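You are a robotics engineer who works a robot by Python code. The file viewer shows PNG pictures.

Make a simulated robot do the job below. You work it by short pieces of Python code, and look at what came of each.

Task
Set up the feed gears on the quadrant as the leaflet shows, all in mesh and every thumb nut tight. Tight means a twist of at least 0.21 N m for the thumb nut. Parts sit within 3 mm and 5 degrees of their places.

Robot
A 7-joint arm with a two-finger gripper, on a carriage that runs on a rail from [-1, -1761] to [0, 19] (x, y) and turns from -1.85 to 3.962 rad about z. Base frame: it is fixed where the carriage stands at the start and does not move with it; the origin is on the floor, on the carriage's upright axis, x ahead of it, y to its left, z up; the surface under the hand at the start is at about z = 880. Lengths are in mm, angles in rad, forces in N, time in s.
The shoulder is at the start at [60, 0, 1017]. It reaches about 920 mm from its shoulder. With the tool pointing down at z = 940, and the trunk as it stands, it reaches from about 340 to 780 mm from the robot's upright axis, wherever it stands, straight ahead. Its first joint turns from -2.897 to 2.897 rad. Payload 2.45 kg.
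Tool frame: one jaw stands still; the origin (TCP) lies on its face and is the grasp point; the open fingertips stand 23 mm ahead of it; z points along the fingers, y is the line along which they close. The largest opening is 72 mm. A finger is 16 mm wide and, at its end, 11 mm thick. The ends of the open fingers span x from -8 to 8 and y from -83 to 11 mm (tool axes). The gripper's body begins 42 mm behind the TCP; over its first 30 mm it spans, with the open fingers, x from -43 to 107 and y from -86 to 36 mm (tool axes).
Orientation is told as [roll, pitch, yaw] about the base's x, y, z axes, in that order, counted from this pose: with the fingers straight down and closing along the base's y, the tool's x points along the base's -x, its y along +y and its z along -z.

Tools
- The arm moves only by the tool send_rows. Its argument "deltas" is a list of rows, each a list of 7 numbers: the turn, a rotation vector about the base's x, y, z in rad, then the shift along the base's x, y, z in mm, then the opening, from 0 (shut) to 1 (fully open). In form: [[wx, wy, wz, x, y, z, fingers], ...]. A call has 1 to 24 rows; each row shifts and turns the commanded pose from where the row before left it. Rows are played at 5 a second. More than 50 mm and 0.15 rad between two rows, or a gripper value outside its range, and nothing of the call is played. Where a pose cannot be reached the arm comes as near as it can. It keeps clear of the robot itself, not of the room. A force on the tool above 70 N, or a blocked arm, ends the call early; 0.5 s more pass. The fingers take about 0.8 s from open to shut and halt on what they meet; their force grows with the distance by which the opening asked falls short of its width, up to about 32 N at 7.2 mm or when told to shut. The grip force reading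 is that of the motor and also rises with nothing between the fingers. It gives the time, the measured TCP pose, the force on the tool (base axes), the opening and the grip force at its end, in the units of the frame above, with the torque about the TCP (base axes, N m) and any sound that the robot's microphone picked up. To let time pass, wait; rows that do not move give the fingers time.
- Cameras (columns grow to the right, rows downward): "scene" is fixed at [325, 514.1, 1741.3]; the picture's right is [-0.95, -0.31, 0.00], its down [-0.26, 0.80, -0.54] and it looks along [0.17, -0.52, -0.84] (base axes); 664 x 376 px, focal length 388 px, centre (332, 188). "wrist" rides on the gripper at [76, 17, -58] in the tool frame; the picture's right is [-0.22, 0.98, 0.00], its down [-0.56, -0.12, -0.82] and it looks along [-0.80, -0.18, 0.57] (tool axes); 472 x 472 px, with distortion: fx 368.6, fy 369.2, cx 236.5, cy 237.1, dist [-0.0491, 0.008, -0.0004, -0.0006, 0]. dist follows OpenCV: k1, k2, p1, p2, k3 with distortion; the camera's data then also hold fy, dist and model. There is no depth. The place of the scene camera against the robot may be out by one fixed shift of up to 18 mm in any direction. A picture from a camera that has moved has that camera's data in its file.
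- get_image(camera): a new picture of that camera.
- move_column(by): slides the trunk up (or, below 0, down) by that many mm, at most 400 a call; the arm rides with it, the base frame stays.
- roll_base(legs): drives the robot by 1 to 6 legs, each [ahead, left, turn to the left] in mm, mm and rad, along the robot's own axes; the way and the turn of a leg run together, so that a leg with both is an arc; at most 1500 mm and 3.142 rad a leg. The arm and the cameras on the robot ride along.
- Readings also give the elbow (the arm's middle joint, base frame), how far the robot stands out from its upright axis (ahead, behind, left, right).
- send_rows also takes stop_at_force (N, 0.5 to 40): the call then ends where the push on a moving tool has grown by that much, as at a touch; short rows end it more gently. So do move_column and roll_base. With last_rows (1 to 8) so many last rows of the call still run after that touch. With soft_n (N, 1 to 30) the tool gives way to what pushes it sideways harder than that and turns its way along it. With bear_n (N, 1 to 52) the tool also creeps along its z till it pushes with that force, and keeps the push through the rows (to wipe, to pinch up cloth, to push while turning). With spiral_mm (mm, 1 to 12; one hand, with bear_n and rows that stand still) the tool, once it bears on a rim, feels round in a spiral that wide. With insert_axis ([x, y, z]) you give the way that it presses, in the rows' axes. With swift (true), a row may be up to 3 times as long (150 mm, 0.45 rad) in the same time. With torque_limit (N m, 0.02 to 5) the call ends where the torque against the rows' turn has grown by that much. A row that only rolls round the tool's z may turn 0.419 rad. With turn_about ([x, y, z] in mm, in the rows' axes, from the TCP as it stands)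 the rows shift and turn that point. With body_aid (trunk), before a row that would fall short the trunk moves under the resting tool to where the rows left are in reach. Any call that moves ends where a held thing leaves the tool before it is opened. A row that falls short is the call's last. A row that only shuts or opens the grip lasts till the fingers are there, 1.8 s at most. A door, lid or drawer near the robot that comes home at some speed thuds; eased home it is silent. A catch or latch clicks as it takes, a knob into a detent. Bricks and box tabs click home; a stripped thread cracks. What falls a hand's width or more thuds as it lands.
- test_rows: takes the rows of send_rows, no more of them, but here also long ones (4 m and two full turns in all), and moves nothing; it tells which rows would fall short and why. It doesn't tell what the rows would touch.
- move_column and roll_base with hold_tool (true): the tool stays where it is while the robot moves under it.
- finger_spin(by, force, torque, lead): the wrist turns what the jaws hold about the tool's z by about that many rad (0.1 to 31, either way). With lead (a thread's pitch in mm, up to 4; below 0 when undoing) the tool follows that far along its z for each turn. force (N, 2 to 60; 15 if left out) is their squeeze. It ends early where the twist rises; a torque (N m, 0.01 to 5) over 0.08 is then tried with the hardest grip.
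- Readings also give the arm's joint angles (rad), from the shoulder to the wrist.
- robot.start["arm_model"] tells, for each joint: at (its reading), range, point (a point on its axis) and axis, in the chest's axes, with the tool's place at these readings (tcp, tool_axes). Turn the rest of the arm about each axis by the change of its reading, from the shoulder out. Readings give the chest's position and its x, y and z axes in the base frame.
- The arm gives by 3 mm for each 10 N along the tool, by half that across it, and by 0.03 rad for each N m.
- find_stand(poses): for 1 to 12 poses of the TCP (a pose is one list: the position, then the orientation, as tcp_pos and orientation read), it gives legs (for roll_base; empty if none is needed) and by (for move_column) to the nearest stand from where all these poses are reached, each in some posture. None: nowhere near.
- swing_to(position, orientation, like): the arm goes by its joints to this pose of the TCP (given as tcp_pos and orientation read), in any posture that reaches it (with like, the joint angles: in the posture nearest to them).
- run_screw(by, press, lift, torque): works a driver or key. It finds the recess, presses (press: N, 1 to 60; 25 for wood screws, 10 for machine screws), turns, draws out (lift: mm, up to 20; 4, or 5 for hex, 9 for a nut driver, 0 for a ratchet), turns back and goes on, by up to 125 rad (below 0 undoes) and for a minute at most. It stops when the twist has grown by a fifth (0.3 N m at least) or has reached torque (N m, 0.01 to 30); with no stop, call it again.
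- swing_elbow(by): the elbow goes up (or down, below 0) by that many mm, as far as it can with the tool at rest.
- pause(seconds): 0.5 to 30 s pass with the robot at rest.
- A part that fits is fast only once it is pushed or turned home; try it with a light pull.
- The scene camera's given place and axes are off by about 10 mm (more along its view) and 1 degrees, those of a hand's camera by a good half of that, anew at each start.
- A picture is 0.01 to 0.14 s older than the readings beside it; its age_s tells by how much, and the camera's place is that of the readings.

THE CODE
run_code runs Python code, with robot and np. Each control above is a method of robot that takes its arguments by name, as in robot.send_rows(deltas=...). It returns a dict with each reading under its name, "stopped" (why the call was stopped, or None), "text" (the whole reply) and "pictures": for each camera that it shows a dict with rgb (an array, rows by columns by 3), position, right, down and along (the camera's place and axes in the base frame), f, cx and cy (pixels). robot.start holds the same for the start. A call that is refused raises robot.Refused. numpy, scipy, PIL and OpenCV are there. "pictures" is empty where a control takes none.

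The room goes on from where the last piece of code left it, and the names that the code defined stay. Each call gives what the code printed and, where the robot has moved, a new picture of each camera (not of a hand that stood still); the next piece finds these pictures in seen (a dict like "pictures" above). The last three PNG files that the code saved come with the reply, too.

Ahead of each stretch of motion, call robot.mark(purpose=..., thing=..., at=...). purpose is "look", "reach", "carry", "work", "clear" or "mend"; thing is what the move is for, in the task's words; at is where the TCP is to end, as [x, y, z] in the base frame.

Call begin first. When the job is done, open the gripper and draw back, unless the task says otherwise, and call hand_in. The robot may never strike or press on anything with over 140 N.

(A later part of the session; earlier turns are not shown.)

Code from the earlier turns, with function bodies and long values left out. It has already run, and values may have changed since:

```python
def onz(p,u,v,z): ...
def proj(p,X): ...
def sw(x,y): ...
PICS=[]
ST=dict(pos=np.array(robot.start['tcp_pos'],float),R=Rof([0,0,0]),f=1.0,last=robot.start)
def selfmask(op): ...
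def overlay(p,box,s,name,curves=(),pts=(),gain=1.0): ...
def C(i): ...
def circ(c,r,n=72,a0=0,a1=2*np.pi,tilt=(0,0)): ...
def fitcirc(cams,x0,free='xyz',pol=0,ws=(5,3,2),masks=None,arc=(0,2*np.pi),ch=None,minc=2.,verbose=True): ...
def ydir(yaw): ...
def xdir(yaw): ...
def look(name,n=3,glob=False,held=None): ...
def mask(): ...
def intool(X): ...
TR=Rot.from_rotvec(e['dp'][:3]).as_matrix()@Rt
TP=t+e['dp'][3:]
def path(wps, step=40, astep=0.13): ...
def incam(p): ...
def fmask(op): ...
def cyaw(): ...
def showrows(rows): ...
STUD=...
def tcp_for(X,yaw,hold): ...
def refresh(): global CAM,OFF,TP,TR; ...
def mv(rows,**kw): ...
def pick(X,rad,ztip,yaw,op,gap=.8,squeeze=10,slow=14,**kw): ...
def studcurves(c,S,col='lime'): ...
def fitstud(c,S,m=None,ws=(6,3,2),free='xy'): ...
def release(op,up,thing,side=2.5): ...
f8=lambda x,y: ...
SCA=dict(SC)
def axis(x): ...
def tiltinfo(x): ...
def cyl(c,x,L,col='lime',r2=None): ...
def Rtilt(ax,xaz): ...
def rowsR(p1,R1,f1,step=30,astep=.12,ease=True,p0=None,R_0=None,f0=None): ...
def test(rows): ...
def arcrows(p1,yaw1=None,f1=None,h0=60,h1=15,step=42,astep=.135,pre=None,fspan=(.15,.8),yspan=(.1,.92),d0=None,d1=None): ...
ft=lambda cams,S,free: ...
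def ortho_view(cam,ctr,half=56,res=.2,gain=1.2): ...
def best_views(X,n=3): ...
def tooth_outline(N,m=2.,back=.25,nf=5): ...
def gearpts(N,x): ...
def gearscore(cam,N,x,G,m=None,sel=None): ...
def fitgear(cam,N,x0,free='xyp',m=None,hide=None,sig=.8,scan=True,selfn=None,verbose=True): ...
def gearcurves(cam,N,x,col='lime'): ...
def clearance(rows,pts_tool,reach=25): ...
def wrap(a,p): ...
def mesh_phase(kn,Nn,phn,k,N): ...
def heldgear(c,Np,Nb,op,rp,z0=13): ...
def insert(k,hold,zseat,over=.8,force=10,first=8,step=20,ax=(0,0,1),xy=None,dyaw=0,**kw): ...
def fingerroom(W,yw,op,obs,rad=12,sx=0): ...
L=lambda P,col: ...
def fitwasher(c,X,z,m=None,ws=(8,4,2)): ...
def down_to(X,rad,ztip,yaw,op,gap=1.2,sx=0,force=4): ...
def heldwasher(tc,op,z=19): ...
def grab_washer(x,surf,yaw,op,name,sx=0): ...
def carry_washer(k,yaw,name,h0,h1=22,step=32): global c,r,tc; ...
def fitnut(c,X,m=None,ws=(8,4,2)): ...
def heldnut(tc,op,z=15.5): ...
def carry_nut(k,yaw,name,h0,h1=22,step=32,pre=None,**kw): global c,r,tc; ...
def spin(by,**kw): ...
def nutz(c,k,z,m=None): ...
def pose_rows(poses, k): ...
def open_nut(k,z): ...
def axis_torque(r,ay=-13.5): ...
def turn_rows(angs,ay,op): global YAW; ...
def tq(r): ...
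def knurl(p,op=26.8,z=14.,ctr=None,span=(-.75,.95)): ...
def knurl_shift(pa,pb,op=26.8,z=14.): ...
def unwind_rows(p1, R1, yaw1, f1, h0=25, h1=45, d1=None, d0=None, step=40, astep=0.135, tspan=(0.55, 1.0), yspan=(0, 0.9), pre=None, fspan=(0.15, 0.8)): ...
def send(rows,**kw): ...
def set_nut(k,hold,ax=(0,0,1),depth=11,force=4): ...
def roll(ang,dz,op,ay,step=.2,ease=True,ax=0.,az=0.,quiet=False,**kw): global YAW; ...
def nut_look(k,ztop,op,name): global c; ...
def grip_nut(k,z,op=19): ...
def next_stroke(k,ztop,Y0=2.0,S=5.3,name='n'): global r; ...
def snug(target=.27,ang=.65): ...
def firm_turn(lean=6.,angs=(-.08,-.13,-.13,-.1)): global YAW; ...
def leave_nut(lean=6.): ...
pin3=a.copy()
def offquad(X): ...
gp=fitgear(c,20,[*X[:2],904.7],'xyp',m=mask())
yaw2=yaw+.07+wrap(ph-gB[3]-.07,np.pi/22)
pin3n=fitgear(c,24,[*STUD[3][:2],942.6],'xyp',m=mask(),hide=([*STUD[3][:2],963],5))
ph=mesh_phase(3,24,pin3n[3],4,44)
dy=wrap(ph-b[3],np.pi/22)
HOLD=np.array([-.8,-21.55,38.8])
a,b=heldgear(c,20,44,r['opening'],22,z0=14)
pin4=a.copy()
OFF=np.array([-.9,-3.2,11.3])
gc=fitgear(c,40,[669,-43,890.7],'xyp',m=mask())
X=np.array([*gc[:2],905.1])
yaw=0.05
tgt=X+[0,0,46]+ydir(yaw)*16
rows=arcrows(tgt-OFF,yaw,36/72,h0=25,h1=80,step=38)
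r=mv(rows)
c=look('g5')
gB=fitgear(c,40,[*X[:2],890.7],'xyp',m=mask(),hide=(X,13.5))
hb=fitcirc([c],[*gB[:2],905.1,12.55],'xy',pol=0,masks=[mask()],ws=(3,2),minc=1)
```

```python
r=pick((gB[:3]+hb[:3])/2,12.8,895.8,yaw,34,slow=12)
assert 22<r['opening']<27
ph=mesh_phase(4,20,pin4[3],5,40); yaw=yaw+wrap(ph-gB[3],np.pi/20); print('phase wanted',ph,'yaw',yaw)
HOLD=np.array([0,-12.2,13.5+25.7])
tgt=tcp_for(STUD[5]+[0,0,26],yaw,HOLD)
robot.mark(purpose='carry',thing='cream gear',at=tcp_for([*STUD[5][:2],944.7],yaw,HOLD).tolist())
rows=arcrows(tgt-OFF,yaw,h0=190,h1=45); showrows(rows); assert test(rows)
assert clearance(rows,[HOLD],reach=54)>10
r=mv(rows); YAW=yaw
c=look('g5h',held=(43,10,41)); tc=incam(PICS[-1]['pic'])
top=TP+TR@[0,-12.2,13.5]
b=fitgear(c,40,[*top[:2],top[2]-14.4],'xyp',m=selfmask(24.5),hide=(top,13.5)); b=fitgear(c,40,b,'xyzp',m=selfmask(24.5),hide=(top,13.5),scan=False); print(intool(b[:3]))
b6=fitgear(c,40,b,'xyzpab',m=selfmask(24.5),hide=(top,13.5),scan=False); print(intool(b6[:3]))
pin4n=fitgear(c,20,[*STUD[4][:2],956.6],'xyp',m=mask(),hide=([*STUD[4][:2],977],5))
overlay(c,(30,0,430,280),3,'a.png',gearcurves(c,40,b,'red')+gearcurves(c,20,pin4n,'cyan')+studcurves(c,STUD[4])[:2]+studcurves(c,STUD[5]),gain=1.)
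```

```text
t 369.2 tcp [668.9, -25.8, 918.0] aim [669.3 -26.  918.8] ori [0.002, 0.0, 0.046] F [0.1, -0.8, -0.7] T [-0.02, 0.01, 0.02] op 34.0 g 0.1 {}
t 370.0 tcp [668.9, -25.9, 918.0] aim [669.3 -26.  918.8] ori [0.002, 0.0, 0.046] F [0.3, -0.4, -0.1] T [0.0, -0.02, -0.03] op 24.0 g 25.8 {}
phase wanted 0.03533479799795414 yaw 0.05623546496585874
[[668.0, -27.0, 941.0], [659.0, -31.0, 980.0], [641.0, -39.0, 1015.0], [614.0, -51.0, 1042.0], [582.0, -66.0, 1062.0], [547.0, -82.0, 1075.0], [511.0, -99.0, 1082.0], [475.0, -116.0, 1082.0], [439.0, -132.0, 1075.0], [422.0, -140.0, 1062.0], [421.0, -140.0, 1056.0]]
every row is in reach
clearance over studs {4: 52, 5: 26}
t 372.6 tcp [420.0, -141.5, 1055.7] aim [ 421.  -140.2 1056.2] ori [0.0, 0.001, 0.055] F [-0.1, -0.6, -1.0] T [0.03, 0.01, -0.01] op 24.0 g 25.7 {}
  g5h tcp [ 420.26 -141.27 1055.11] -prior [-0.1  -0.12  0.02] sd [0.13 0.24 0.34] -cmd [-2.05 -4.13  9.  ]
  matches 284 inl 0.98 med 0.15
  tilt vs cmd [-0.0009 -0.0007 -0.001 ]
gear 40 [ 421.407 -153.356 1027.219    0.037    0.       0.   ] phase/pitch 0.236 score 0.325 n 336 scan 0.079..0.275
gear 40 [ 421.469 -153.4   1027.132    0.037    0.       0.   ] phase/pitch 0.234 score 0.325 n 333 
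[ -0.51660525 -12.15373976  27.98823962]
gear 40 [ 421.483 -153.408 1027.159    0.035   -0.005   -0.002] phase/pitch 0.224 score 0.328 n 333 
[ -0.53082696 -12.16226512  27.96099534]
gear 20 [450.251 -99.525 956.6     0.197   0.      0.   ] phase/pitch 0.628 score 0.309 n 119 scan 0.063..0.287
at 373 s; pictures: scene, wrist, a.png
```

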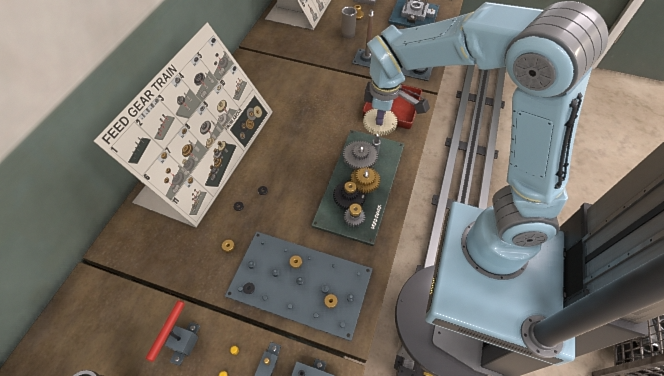

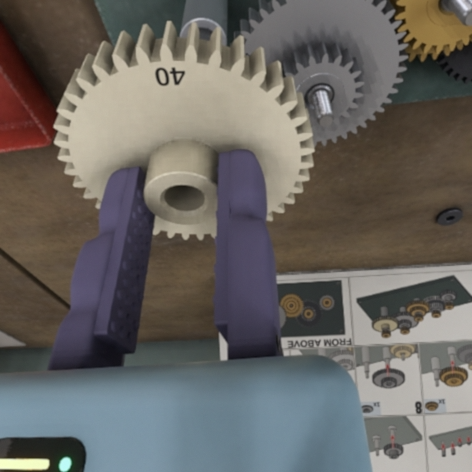

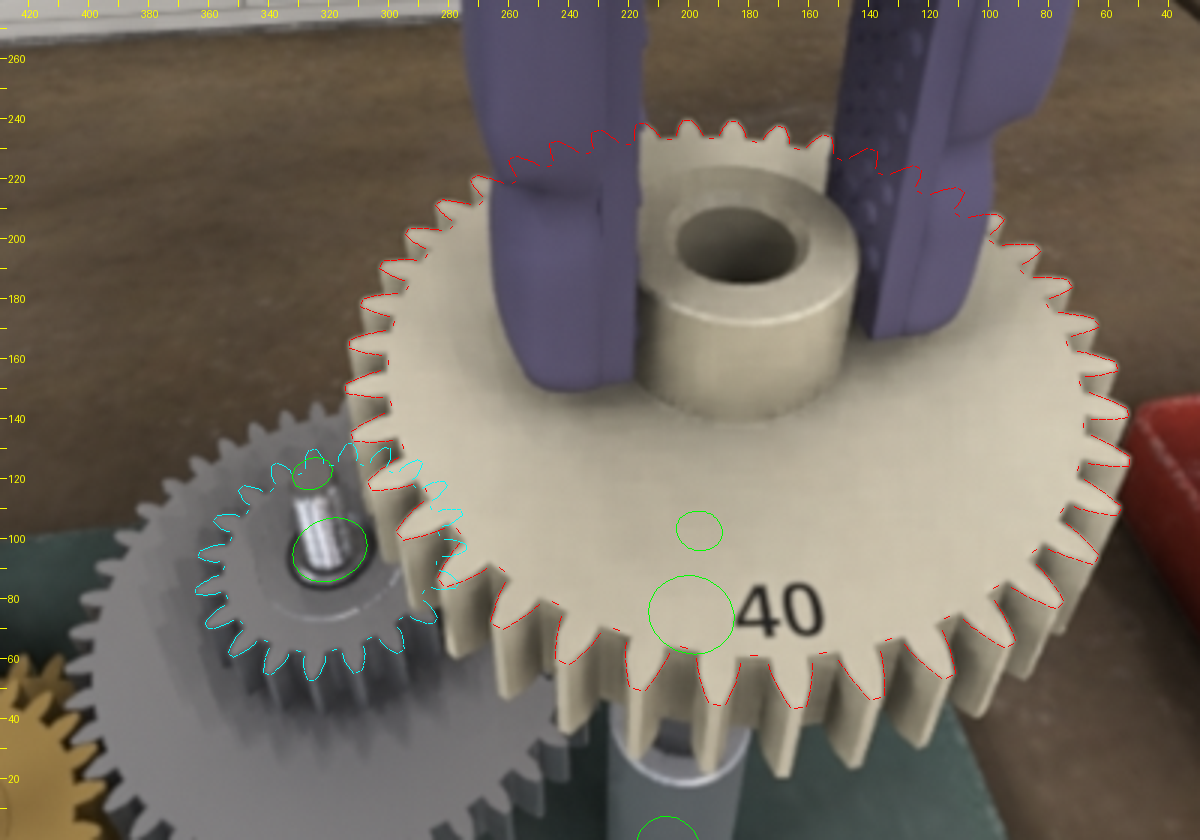

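```python
ph=mesh_phase(4,20,(pin4n[3]+pin4[3])/2,5,40); dy=wrap(ph-b[3],np.pi/20); print(ph,dy)
HOLD=np.array([-.3,-12.1,39.0])
r=insert(5,HOLD,945,over=0,dyaw=dy,first=13); YAW=cyaw()
c=look('g5s',held=(43,-20,41)); print('bottom',TP+TR@HOLD)
overlay(c,(30,0,430,280),3,'a.png',studcurves(c,STUD[4])[:2]+studcurves(c,STUD[5])[:2],gain=1.)
```

```text
0.03384781682760796 -0.0029254277661694694
corr [0.56 0.99 0.  ] rot [ 0.0009  0.0007 -0.0029] dz -71.1
t 375.9 tcp [421.2, -139.1, 985.9] aim [ 420.9 -140.3  984. ] ori [-0.003, 0.004, 0.051] F [-4.7, -4.3, 1.7] T [-0.08, 0.1, -0.06] op 24.0 g 25.8 {}
  g5s tcp [ 421.57 -139.77  985.41] -prior [-0.03 -0.59 -0.09] sd [0.25 0.27 0.36] -cmd [-1.35 -3.63 10.4 ]
  matches 195 inl 0.97 med 0.11
  tilt vs cmd [-0.0045  0.002  -0.0024]
bottom [ 422.38061931 -151.97554995  946.44996335]
at 376 s; pictures: scene, wrist, a.png
```

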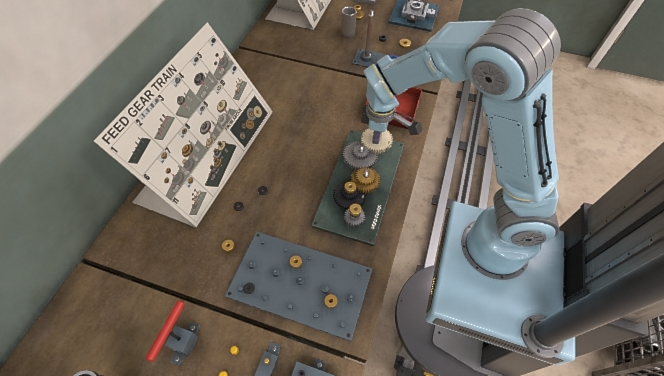

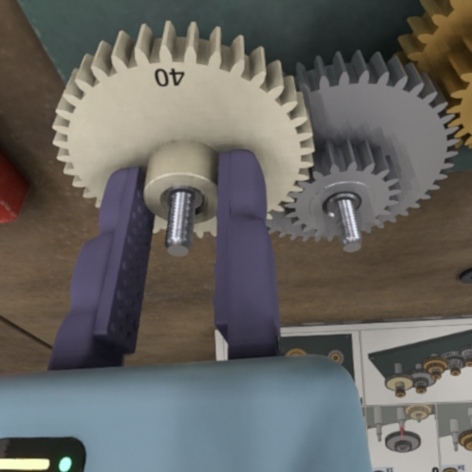

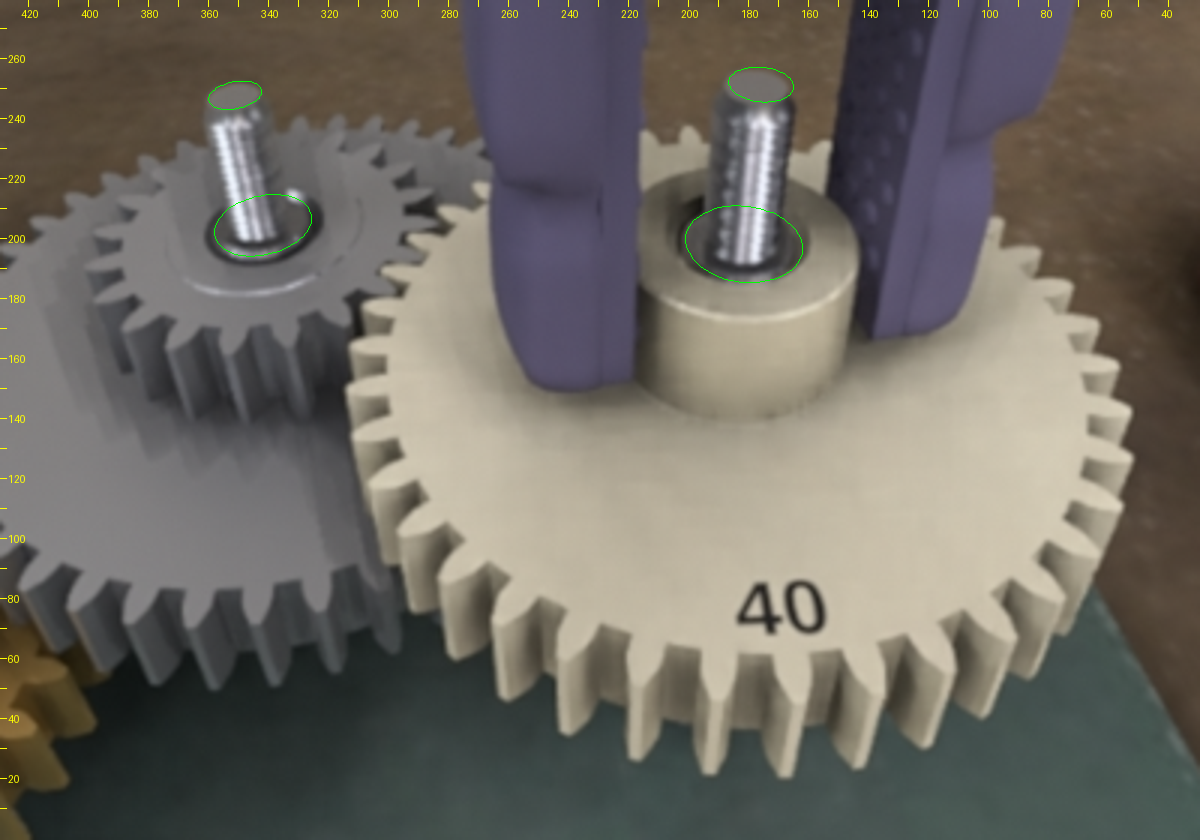

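```python
OFF=np.array([-1.2,-3.3,10.4])
print(fitcirc([c,C('g4h')],[*STUD[5],3.],'xyz',pol=0,ws=(2,1.5),ch=[.5,-1,.5],minc=.3)[:3])
wa=fitwasher(C('g5'),[667,56],884.4); wb=fitwasher(C('g4'),onz(C('g4'),283,269.5,884),884.4,ws=(2,2)); print(wa[:3],wb[:3])
release(36,42,'cream gear')
def reach_washer(X,yaw,name,op=32,h0=25,h1=80):
    global c,r,YAW
    tgt=X[:3]+[0,0,46]+ydir(yaw)*15
    robot.mark(purpose='reach',thing='washer',at=(X[:3]+[0,0,19.5]+ydir(yaw)*14).tolist())
    rows=arcrows(tgt-OFF,yaw,op/72,h0=h0,h1=h1,step=40); showrows(rows); assert test(rows+[[0,0,0,0,0,-30,.4]])
    assert clearance(rows,[[0,6,23],[0,-20,23],[0,-45,23],[95,17,-42]],reach=22)>5
    r=mv(rows); YAW=yaw
    c=look(name); x=fitwasher(c,X,X[2],mask()); print(intool(x[:3]))
    overlay(c,(80,40,300,240),4,'a.png',[(proj(c,circ(x[:3]-[0,0,.4],4.27)),'red'),(proj(c,circ(x[:3]-[0,0,.4],13)),'lime'),(proj(c,circ(x[:3]-[0,0,4.5],13)),'cyan')],gain=1.6)
    return x
yaw=0.05
x=reach_washer(wa,yaw,'wa')
```

```text
circle [ 421.69 -152.06  990.89    3.      0.      0.  ] n 60 med res 0.39
[ 421.6887224  -152.06051085  990.88997392]
circle [667.83  53.91 884.     4.27   0.     0.  ] n 72 med res 0.21
circle [699.93 119.95 884.     4.27   0.     0.  ] n 38 med res 0.29
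[667.82675867  53.90718672 884.4       ] [699.93404325 119.94943655 884.4       ]
t 378.0 tcp [420.2, -138.1, 1027.2] aim [ 421.6 -136.9 1027.4] ori [-0.003, 0.004, 0.051] F [-0.1, -0.1, 0.4] T [-0.01, 0.01, 0.01] op 36.1 g 0.0 {}
[[436.0, -125.0, 1034.0], [465.0, -100.0, 1034.0], [495.0, -76.0, 1030.0], [524.0, -51.0, 1024.0], [553.0, -27.0, 1016.0], [581.0, -3.0, 1006.0], [609.0, 20.0, 994.0], [636.0, 43.0, 978.0], [659.0, 62.0, 955.0], [667.0, 69.0, 936.0], [667.0, 69.0, 930.0]]
every row is in reach
clearance over studs {5: 15, 4: 34, 3: 101}
t 380.5 tcp [666.8, 69.5, 930.1] aim [667.1  68.9 930.4] ori [0.0, 0.003, 0.052] F [-0.3, 0.0, 0.2] T [-0.04, -0.03, -0.01] op 32.1 g 0.1 {}
  wa tcp [666.7   68.53 930.2 ] -prior [-0.42 -0.23  0.66] sd [0.04 0.05 0.06] -cmd [-1.62 -3.63 10.19]
  matches 341 inl 0.9 med 0.3
  tilt vs cmd [-0.0005  0.0017  0.0018]
circle [667.76  53.95 884.     4.27   0.     0.  ] n 72 med res 0.18
[ -0.38810552 -14.60154047  45.80893662]
at 381 s; pictures: scene, wrist, a.png
```

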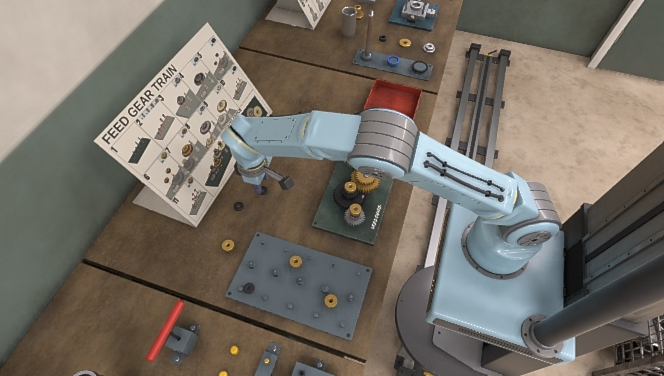

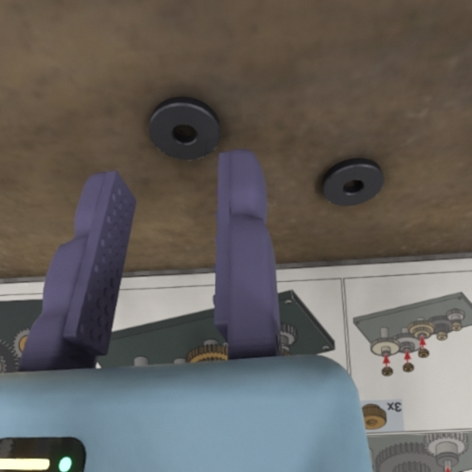

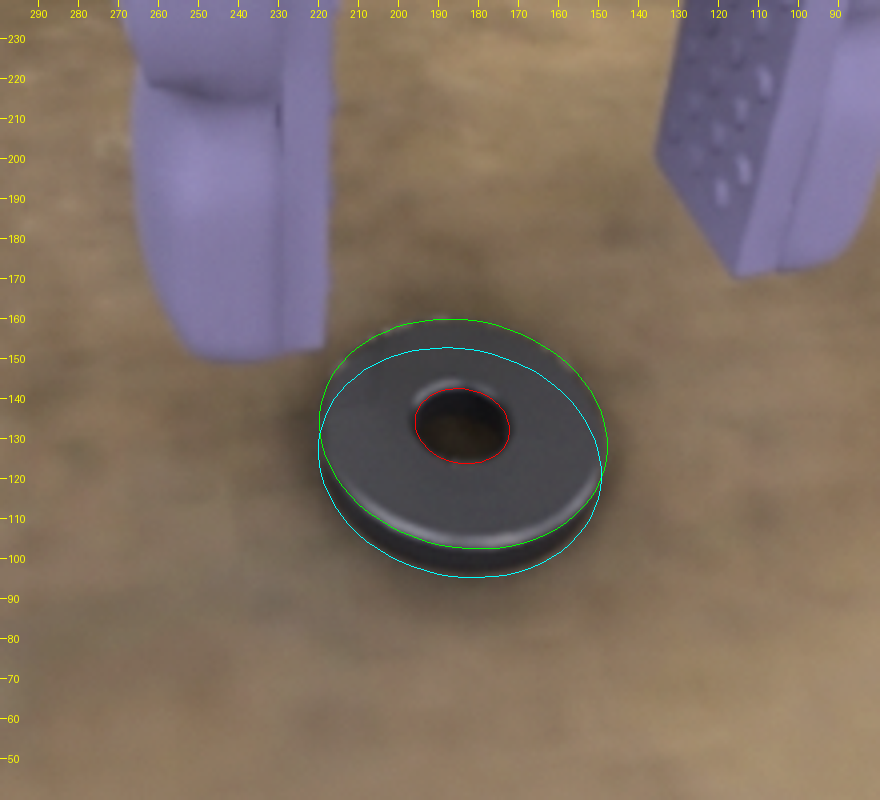

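```python
wb=fitwasher(c,wb,884.4,ws=(4,2))
r=grab_washer(x,879.4,yaw,31,'wa_low')
h,o,o2=carry_washer(3,yaw,'wa_h',h0=150,h1=30,step=42)
```

```text
circle [699.01 119.91 884.     4.27   0.     0.  ] n 20 med res 0.37
t 382.3 tcp [667.1, 69.9, 903.4] aim [667.1  67.9 903.5] ori [0.0, 0.003, 0.052] F [-0.2, 0.4, 0.0] T [0.03, 0.04, 0.0] op 30.7 g 0.0 {}
  wa_low tcp [666.98  68.5  903.53] -prior [ 0.07 -0.33  0.57] sd [0.03 0.02 0.03] -cmd [-1.73 -3.06 10.22]
  matches 509 inl 0.84 med 0.4
  tilt vs cmd [-0.0003  0.0002  0.0017]
tips above surface 1.13
circle [667.95  54.05 883.9    4.27   0.     0.  ] n 72 med res 0.21
[ -0.21810358 -14.4753973   19.2328874 ]
t 382.8 tcp [667.0, 69.8, 903.6] aim [667.   68.5 903.5] ori [0.0, 0.003, 0.052] F [0.2, 0.2, -0.6] T [-0.01, 0.0, 0.0] op 24.7 g 29.1 {}
[[667.0, 68.0, 910.0], [667.0, 68.0, 924.0], [665.0, 68.0, 946.0], [650.0, 62.0, 982.0], [621.0, 51.0, 1008.0], [586.0, 38.0, 1023.0], [549.0, 24.0, 1030.0], [512.0, 9.0, 1032.0], [474.0, -5.0, 1028.0], [438.0, -19.0, 1019.0], [420.0, -26.0, 1009.0], [417.0, -27.0, 1004.0]]
every row is in reach
clearance over studs {2: 49, 3: 17}
t 385.7 tcp [418.3, -27.5, 1002.9] aim [ 417.3  -26.7 1003.5] ori [0.0, 0.001, 0.052] F [0.4, -1.0, -0.3] T [-0.01, 0.02, 0.0] op 24.7 g 28.4 {}
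  wa_h tcp [ 418.72  -27.75 1003.55] -prior [ 0.65 -0.72  0.53] sd [0.14 0.17 0.24] -cmd [-0.3  -4.11 10.24]
  matches 291 inl 0.9 med 0.15
  tilt vs cmd [-0.0006  0.0003  0.0015]
circle [ -0.51 -12.44  19.8    4.27   0.     0.  ] n 49 med res 0.22
circle [ -0.52 -12.42  19.86  13.     0.     0.  ] n 50 med res 0.09
circle [ -0.78 -12.55  20.12  13.     0.    -0.  ] n 50 med res 0.09
at 386 s; pictures: scene, wrist, a.png
```

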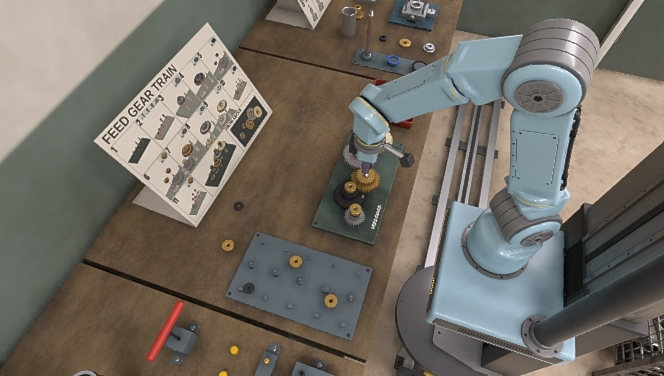

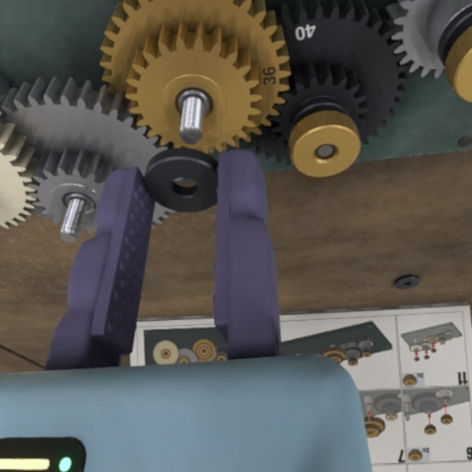

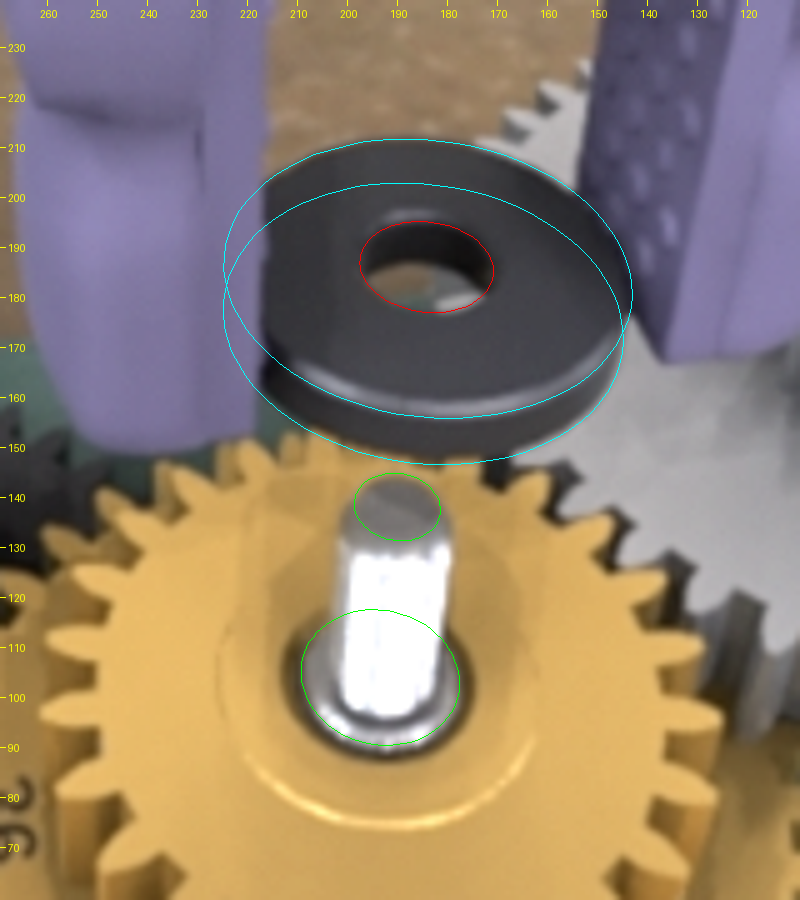

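```python
def put_washer(k,o,name):
    global c,r
    HOLD=np.array([o[0]+(-12.42-o[1])*2.05,-12.42,o[2]-(-12.42-o[1])*2.05+4.5])
    r=insert(k,HOLD,STUD[k][2]-19.2,over=0,first=9,step=13,force=8)
    c=look(name,held=(13,-5,26)); b=TP+TR@HOLD-STUD[k]; print('washer bottom against tip',b.round(2))
    overlay(c,(110,100,270,280),4,'b.png',gain=1.4)
    assert b[2]<-17.5
put_washer(3,o,'wa_s')
release(33,32,'washer')
wb=fitwasher(C('wa'),onz(C('wa'),352.5,186,884),884.4,ws=(3,2))
x=reach_washer(wb,yaw,'wb',h0=40)
```

```text
corr [-1.98  0.98  0.  ] rot [ 0.0006 -0.0003  0.    ] dz -35.4
t 387.5 tcp [415.2, -27.0, 969.7] aim [416.7 -26.7 968.2] ori [0.001, -0.002, 0.054] F [2.2, 0.5, 0.3] T [0.02, -0.05, 0.04] op 24.7 g 28.3 {}
  wa_s tcp [415.91 -26.86 969.85] -prior [0.16 0.39 1.02] sd [0.15 0.16 0.2 ] -cmd [-1.1  -4.22 11.93]
  matches 303 inl 0.89 med 0.14
  tilt vs cmd [-0.0008 -0.0015  0.0031]
washer bottom against tip [ -0.77  -0.09 -17.51]
t 389.0 tcp [414.8, -23.5, 1002.5] aim [ 415.8  -24.4 1001.8] ori [-0.002, -0.002, 0.047] F [-0.3, 0.0, -0.3] T [0.0, 0.01, 0.01] op 32.8 g 0.2 {}
circle [706.36 117.83 884.     4.27   0.     0.  ] n 72 med res 0.24
[[430.0, -17.0, 1014.0], [464.0, 2.0, 1019.0], [499.0, 21.0, 1018.0], [534.0, 39.0, 1015.0], [568.0, 58.0, 1010.0], [602.0, 77.0, 1002.0], [635.0, 95.0, 992.0], [667.0, 112.0, 977.0], [696.0, 128.0, 955.0], [705.0, 133.0, 936.0], [706.0, 133.0, 930.0]]
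every row is in reach
clearance over studs {3: 19, 2: 43}
t 391.6 tcp [704.2, 134.4, 928.9] aim [705.6 132.8 930.4] ori [-0.001, -0.001, 0.047] F [-0.1, -0.1, 0.0] T [0.03, -0.03, 0.02] op 32.8 g 0.1 {}
  wb tcp [704.31 135.31 929.2 ] -prior [0.49 1.2  0.23] sd [0.04 0.04 0.05] -cmd [-2.41 -1.75 10.68]
  matches 444 inl 0.98 med 0.19
  tilt vs cmd [ 0.0001 -0.0012 -0.0012]
circle [706.31 117.88 884.     4.27   0.     0.  ] n 72 med res 0.21
[ -1.09039467 -17.51078142  44.79512876]
at 392 s; pictures: scene, wrist, b.png, a.png
```

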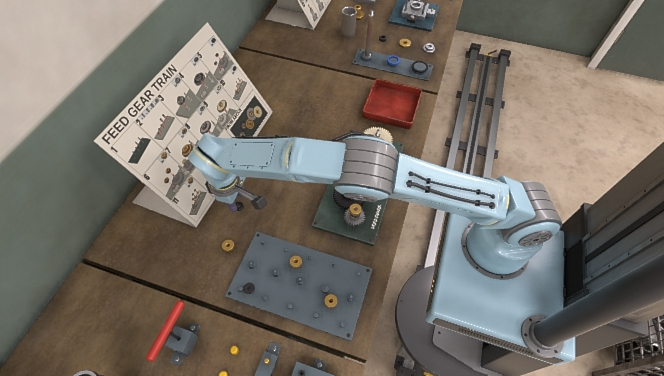

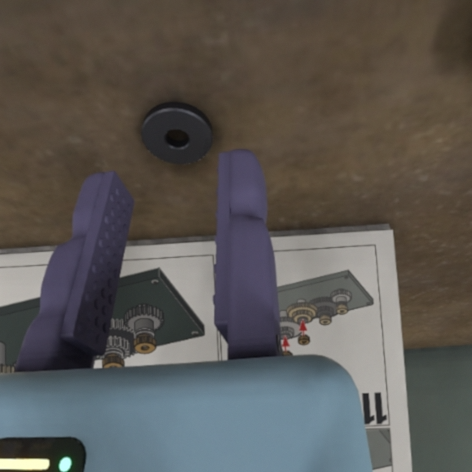

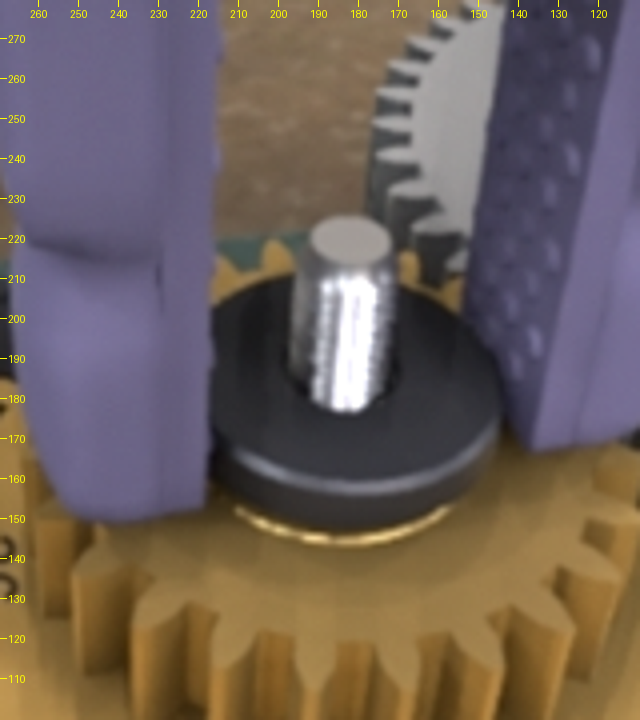

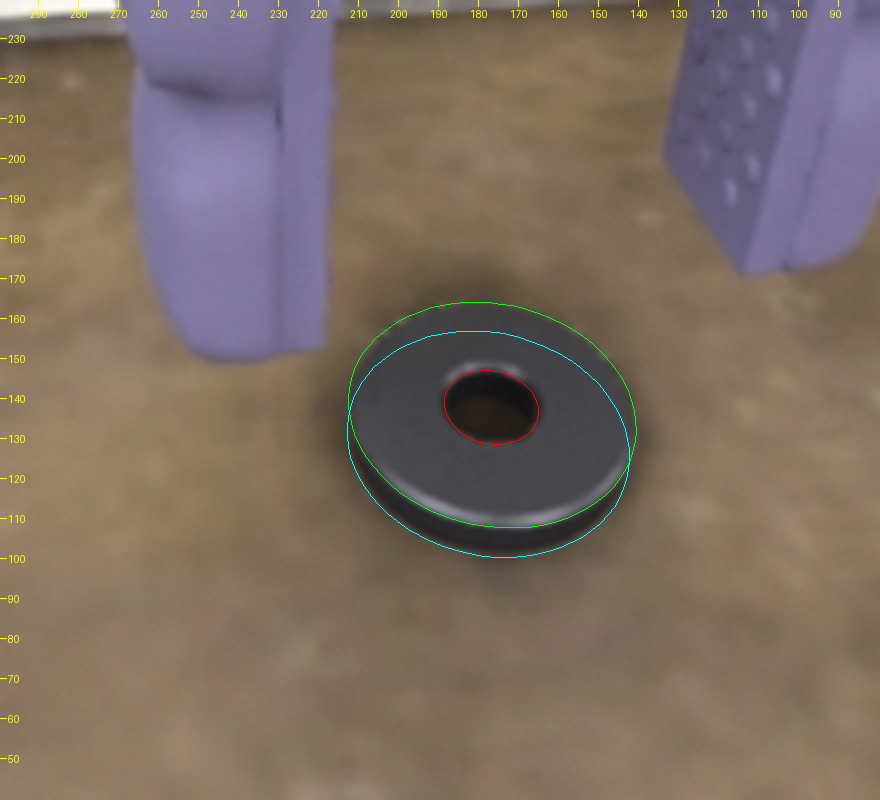

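```python
STUD[5]=np.array([421.85,-152.15,991.])
r=grab_washer(x,879.4,yaw,31.5,'wb_low')
h,o,o2=carry_washer(5,yaw,'wb_h',h0=190,h1=30,step=44)
```

```text
t 393.2 tcp [705.6, 131.1, 903.8] aim [705.6 131.9 903.5] ori [-0.001, -0.001, 0.047] F [-0.1, 0.5, 0.6] T [0.01, 0.05, -0.01] op 30.7 g 0.0 {}
  wb_low tcp [705.91 129.98 903.92] -prior [ 0.02 -0.49  0.53] sd [0.03 0.02 0.03] -cmd [-2.11 -3.68 11.11]
  matches 627 inl 0.96 med 0.26
  tilt vs cmd [ 0.0003 -0.0013 -0.0019]
tips above surface 1.52
circle [706.56 117.02 883.9    4.27   0.     0.  ] n 72 med res 0.21
[  0.00084486 -12.97956587  19.61653124]
t 394.0 tcp [705.6, 131.2, 903.7] aim [705.9 130.  903.9] ori [-0.001, -0.001, 0.047] F [0.1, 0.1, 0.0] T [0.07, -0.03, 0.0] op 24.8 g 27.5 {}
[[706.0, 130.0, 910.0], [706.0, 130.0, 924.0], [704.0, 129.0, 947.0], [693.0, 118.0, 985.0], [673.0, 98.0, 1015.0], [647.0, 74.0, 1035.0], [618.0, 47.0, 1049.0], [588.0, 19.0, 1057.0], [558.0, -10.0, 1061.0], [528.0, -38.0, 1062.0], [498.0, -67.0, 1060.0], [468.0, -95.0, 1055.0], [439.0, -123.0, 1046.0], [424.0, -137.0, 1037.0], [421.0, -140.0, 1032.0]]
every row is in reach
clearance over studs {4: 46, 5: 16}
t 397.4 tcp [422.9, -139.3, 1029.6] aim [ 421.2 -139.6 1031.5] ori [-0.001, -0.001, 0.047] F [1.0, -0.2, -0.5] T [-0.03, 0.03, 0.01] op 24.8 g 28.1 {}
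  wb_h tcp [ 423.   -139.54 1030.14] -prior [ 0.38  0.1  -0.03] sd [0.08 0.17 0.14] -cmd [-0.31 -3.6   9.73]
  matches 474 inl 0.9 med 0.14
  tilt vs cmd [ 0.0009 -0.0022 -0.0017]
circle [ -0.3  -12.41  19.8    4.27   0.     0.  ] n 41 med res 0.19
circle [ -0.49 -12.44  20.    13.     0.     0.  ] n 52 med res 0.08
circle [ -0.44 -12.41  19.95  13.     0.     0.  ] n 52 med res 0.07
at 397 s; pictures: scene, wrist, a.png
```

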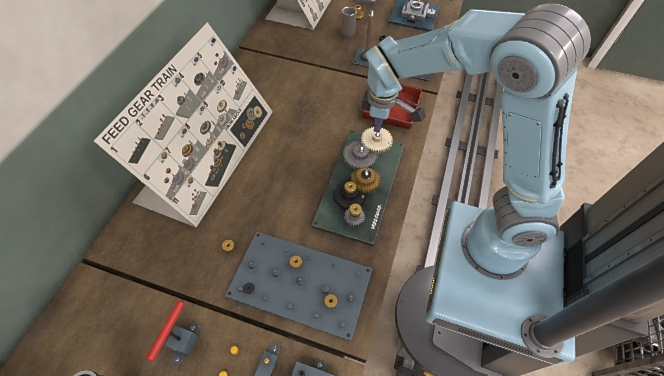

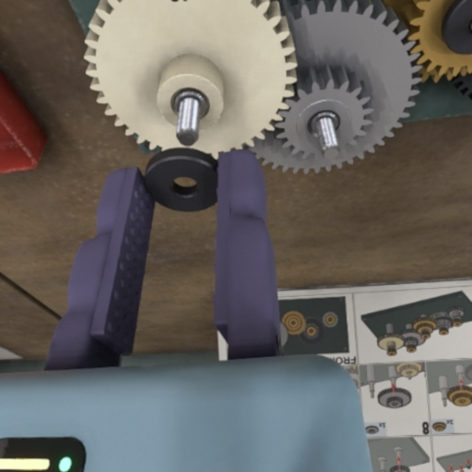

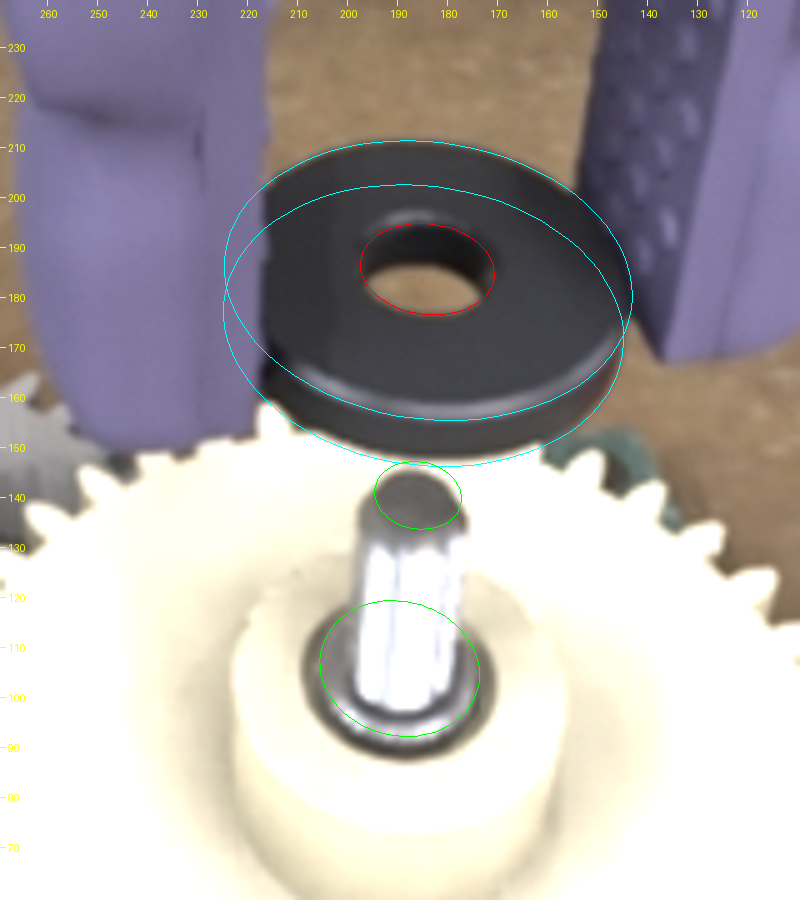

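```python
STUD[5]=np.array([421.75,-151.95,991.])
def put_washer(k,o,name):
    global c,r
    HOLD=np.array([o[0]+(-12.42-o[1])*2.05,-12.42,o[2]-(-12.42-o[1])*2.05+4.5])
    r=insert(k,HOLD,STUD[k][2]-19.2,over=.7,first=9,step=13,force=8)
    c=look(name,held=(13,-5,26)); b=TP+TR@HOLD-STUD[k]; print('washer bottom against tip',b.round(2))
    overlay(c,(110,100,270,280),4,'b.png',gain=1.2)
    assert b[2]<-17.5
put_washer(5,o,'wb_s')
overlay(C('spl'),(0,50,100,160),8,'a.png',gain=1.3); overlay(C('spb'),(400,0,472,100),8,'c.png',gain=1.3)
print(onz(SCA,*sw(235,872),890.4),onz(SCA,*sw(203,875),892))
```

```text
corr [-2.3  -0.02  0.  ] rot [-0.0009  0.0022  0.    ] dz -34.6
t 399.2 tcp [420.0, -139.8, 997.4] aim [ 420.7 -139.5  995.5] ori [-0.001, -0.001, 0.047] F [0.3, -0.1, -0.2] T [0.0, 0.01, -0.02] op 24.8 g 28.3 {}
  wb_s tcp [ 420.57 -139.93  996.06] -prior [ 0.43  0.06 -0.86] sd [0.06 0.12 0.09] -cmd [-0.44 -3.99 10.25]
  matches 499 inl 0.89 med 0.12
  tilt vs cmd [ 0.0017 -0.0038 -0.0021]
washer bottom against tip [ -0.1   -0.34 -19.41]
[587.24670578 306.41444259 890.4       ] [602.89062273 314.13302655 892.        ]
at 399 s; pictures: scene, wrist, b.png, a.png, c.png
```

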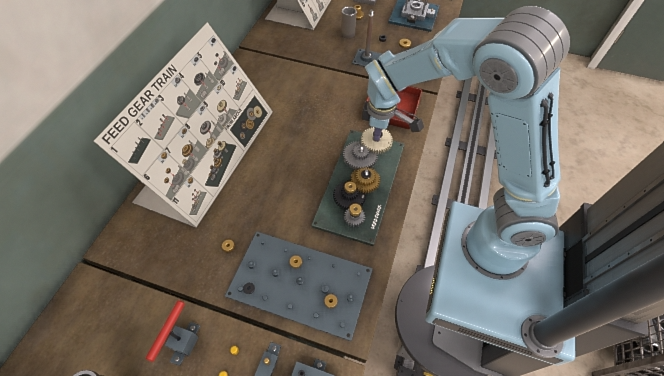

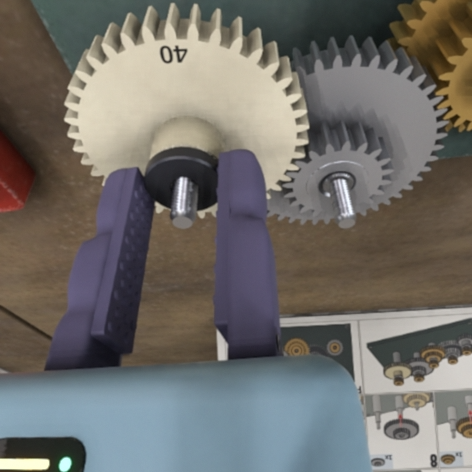

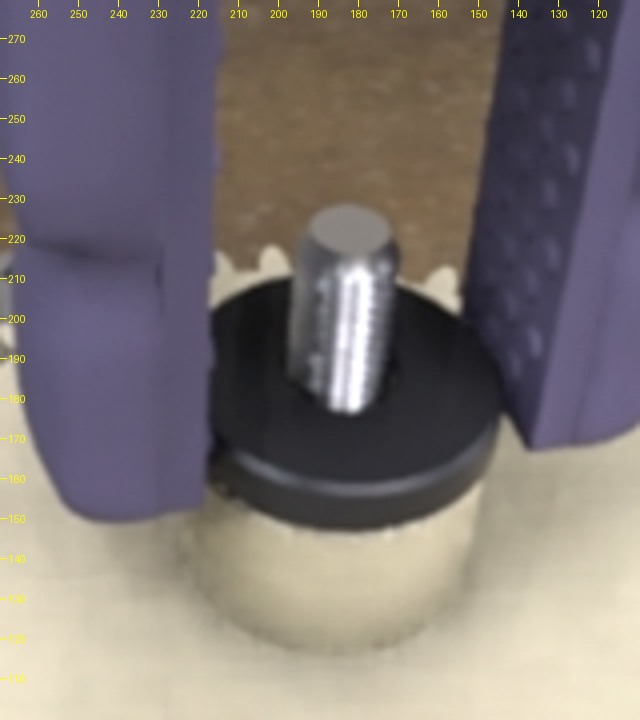

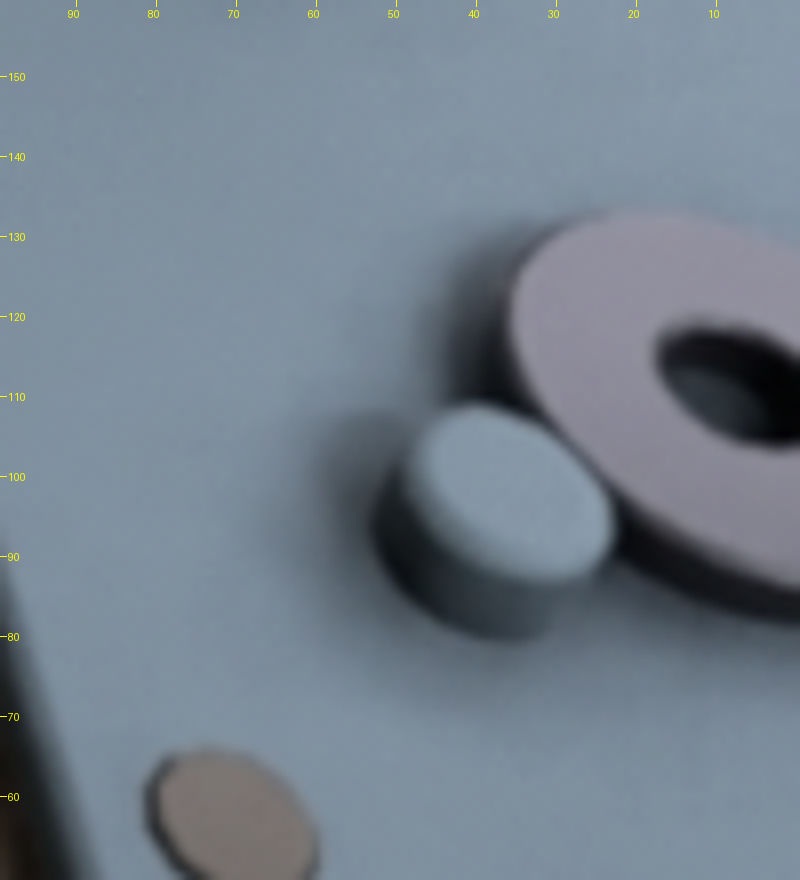

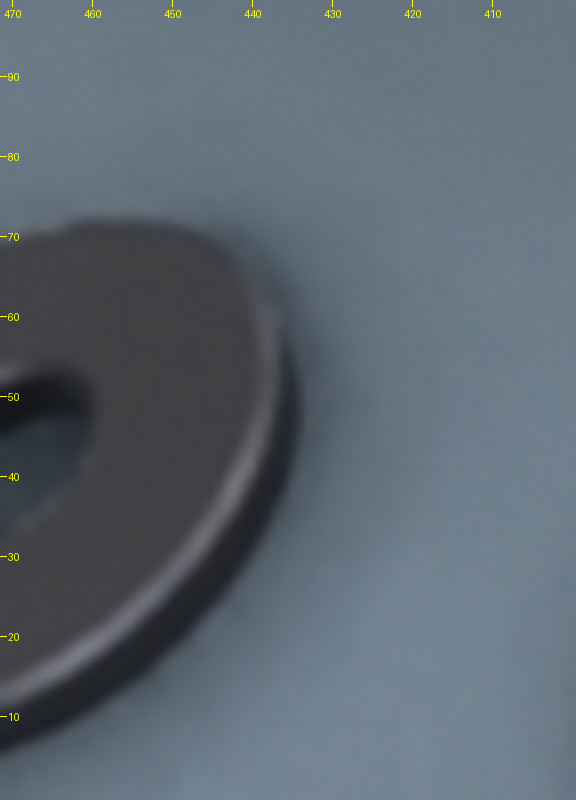

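```python
release(33,32,'washer')
yaw=0.45
X=np.array([587.2,306.4,892.]); tgt=X+[0,0,52]+ydir(yaw)*15+xdir(yaw)*5
robot.mark(purpose='reach',thing='washer',at=(X+[0,0,19.5]+ydir(yaw)*14).tolist())
rows=arcrows(tgt-OFF,yaw,32/72,h0=40,h1=90,step=44); showrows(rows); assert test(rows)
assert clearance(rows,[[0,6,23],[0,-20,23],[0,-45,23],[95,17,-42]],reach=22)>5
r=mv(rows); YAW=yaw
c=look('wc'); x=fitwasher(c,X,X[2],mask(),ws=(10,4,2))
cams=[c,C('spl'),C('spb')]
xh_=fitcirc(cams,[*x[:2],891.6,4.27],'xyz',pol=-1,ws=(5,3,2))
xo=fitcirc([c],[*xh_[:3],13,0,0],'ab',pol=0,ws=(4,3,2),masks=[mask()],minc=1); xo=fitcirc(cams,xo,'xyzab',pol=0,ws=(3,2),masks=[mask(),None,None],minc=1); print(tiltinfo(xo))
overlay(c,(100,70,280,230),5,'a.png',cyl(c,xo,4)+[(proj(c,circ(xh_[:3],4.27,tilt=xo[4:])),'red')],gain=1.4)
```

```text
t 400.8 tcp [418.6, -137.7, 1029.9] aim [ 420.5 -137.4 1028.1] ori [-0.001, -0.001, 0.047] F [-0.1, -0.1, -0.2] T [-0.02, 0.01, -0.02] op 32.8 g 0.1 {}
[[427.0, -120.0, 1039.0], [440.0, -80.0, 1044.0], [454.0, -41.0, 1045.0], [467.0, -1.0, 1043.0], [481.0, 39.0, 1040.0], [494.0, 78.0, 1036.0], [508.0, 118.0, 1031.0], [521.0, 157.0, 1024.0], [534.0, 196.0, 1016.0], [548.0, 234.0, 1005.0], [560.0, 271.0, 991.0], [572.0, 305.0, 969.0], [576.0, 317.0, 950.0], [576.0, 318.0, 944.0]]
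every row is in reach
clearance over studs {5: 17, 4: 40, 1: 128}
t 403.9 tcp [575.3, 318.8, 943.6] aim [576.2 317.8 944. ] ori [0.002, 0.0, 0.453] F [0.0, -0.6, 0.1] T [0.01, 0.0, 0.01] op 32.8 g 0.1 {}
  wc tcp [575.5  318.23 943.68] -prior [0.16 0.01 0.56] sd [0.47 0.28 0.35] -cmd [-1.12 -3.53  9.96]
  matches 25 inl 0.76 med 0.21
  tilt vs cmd [ 0.0014 -0.0003  0.0029]
circle [585.6  306.1  891.6    4.27   0.     0.  ] n 66 med res 0.11
circle [587.03 306.06 889.95   4.27   0.     0.  ] n 146 med res 0.27
circle [587.03 306.06 889.95  13.     0.01   0.01] n 68 med res 0.25
circle [586.76 306.29 890.3   13.     0.01   0.01] n 140 med res 0.22
tilt 0.6 deg toward az -47.3
at 404 s; pictures: scene, wrist, a.png
```

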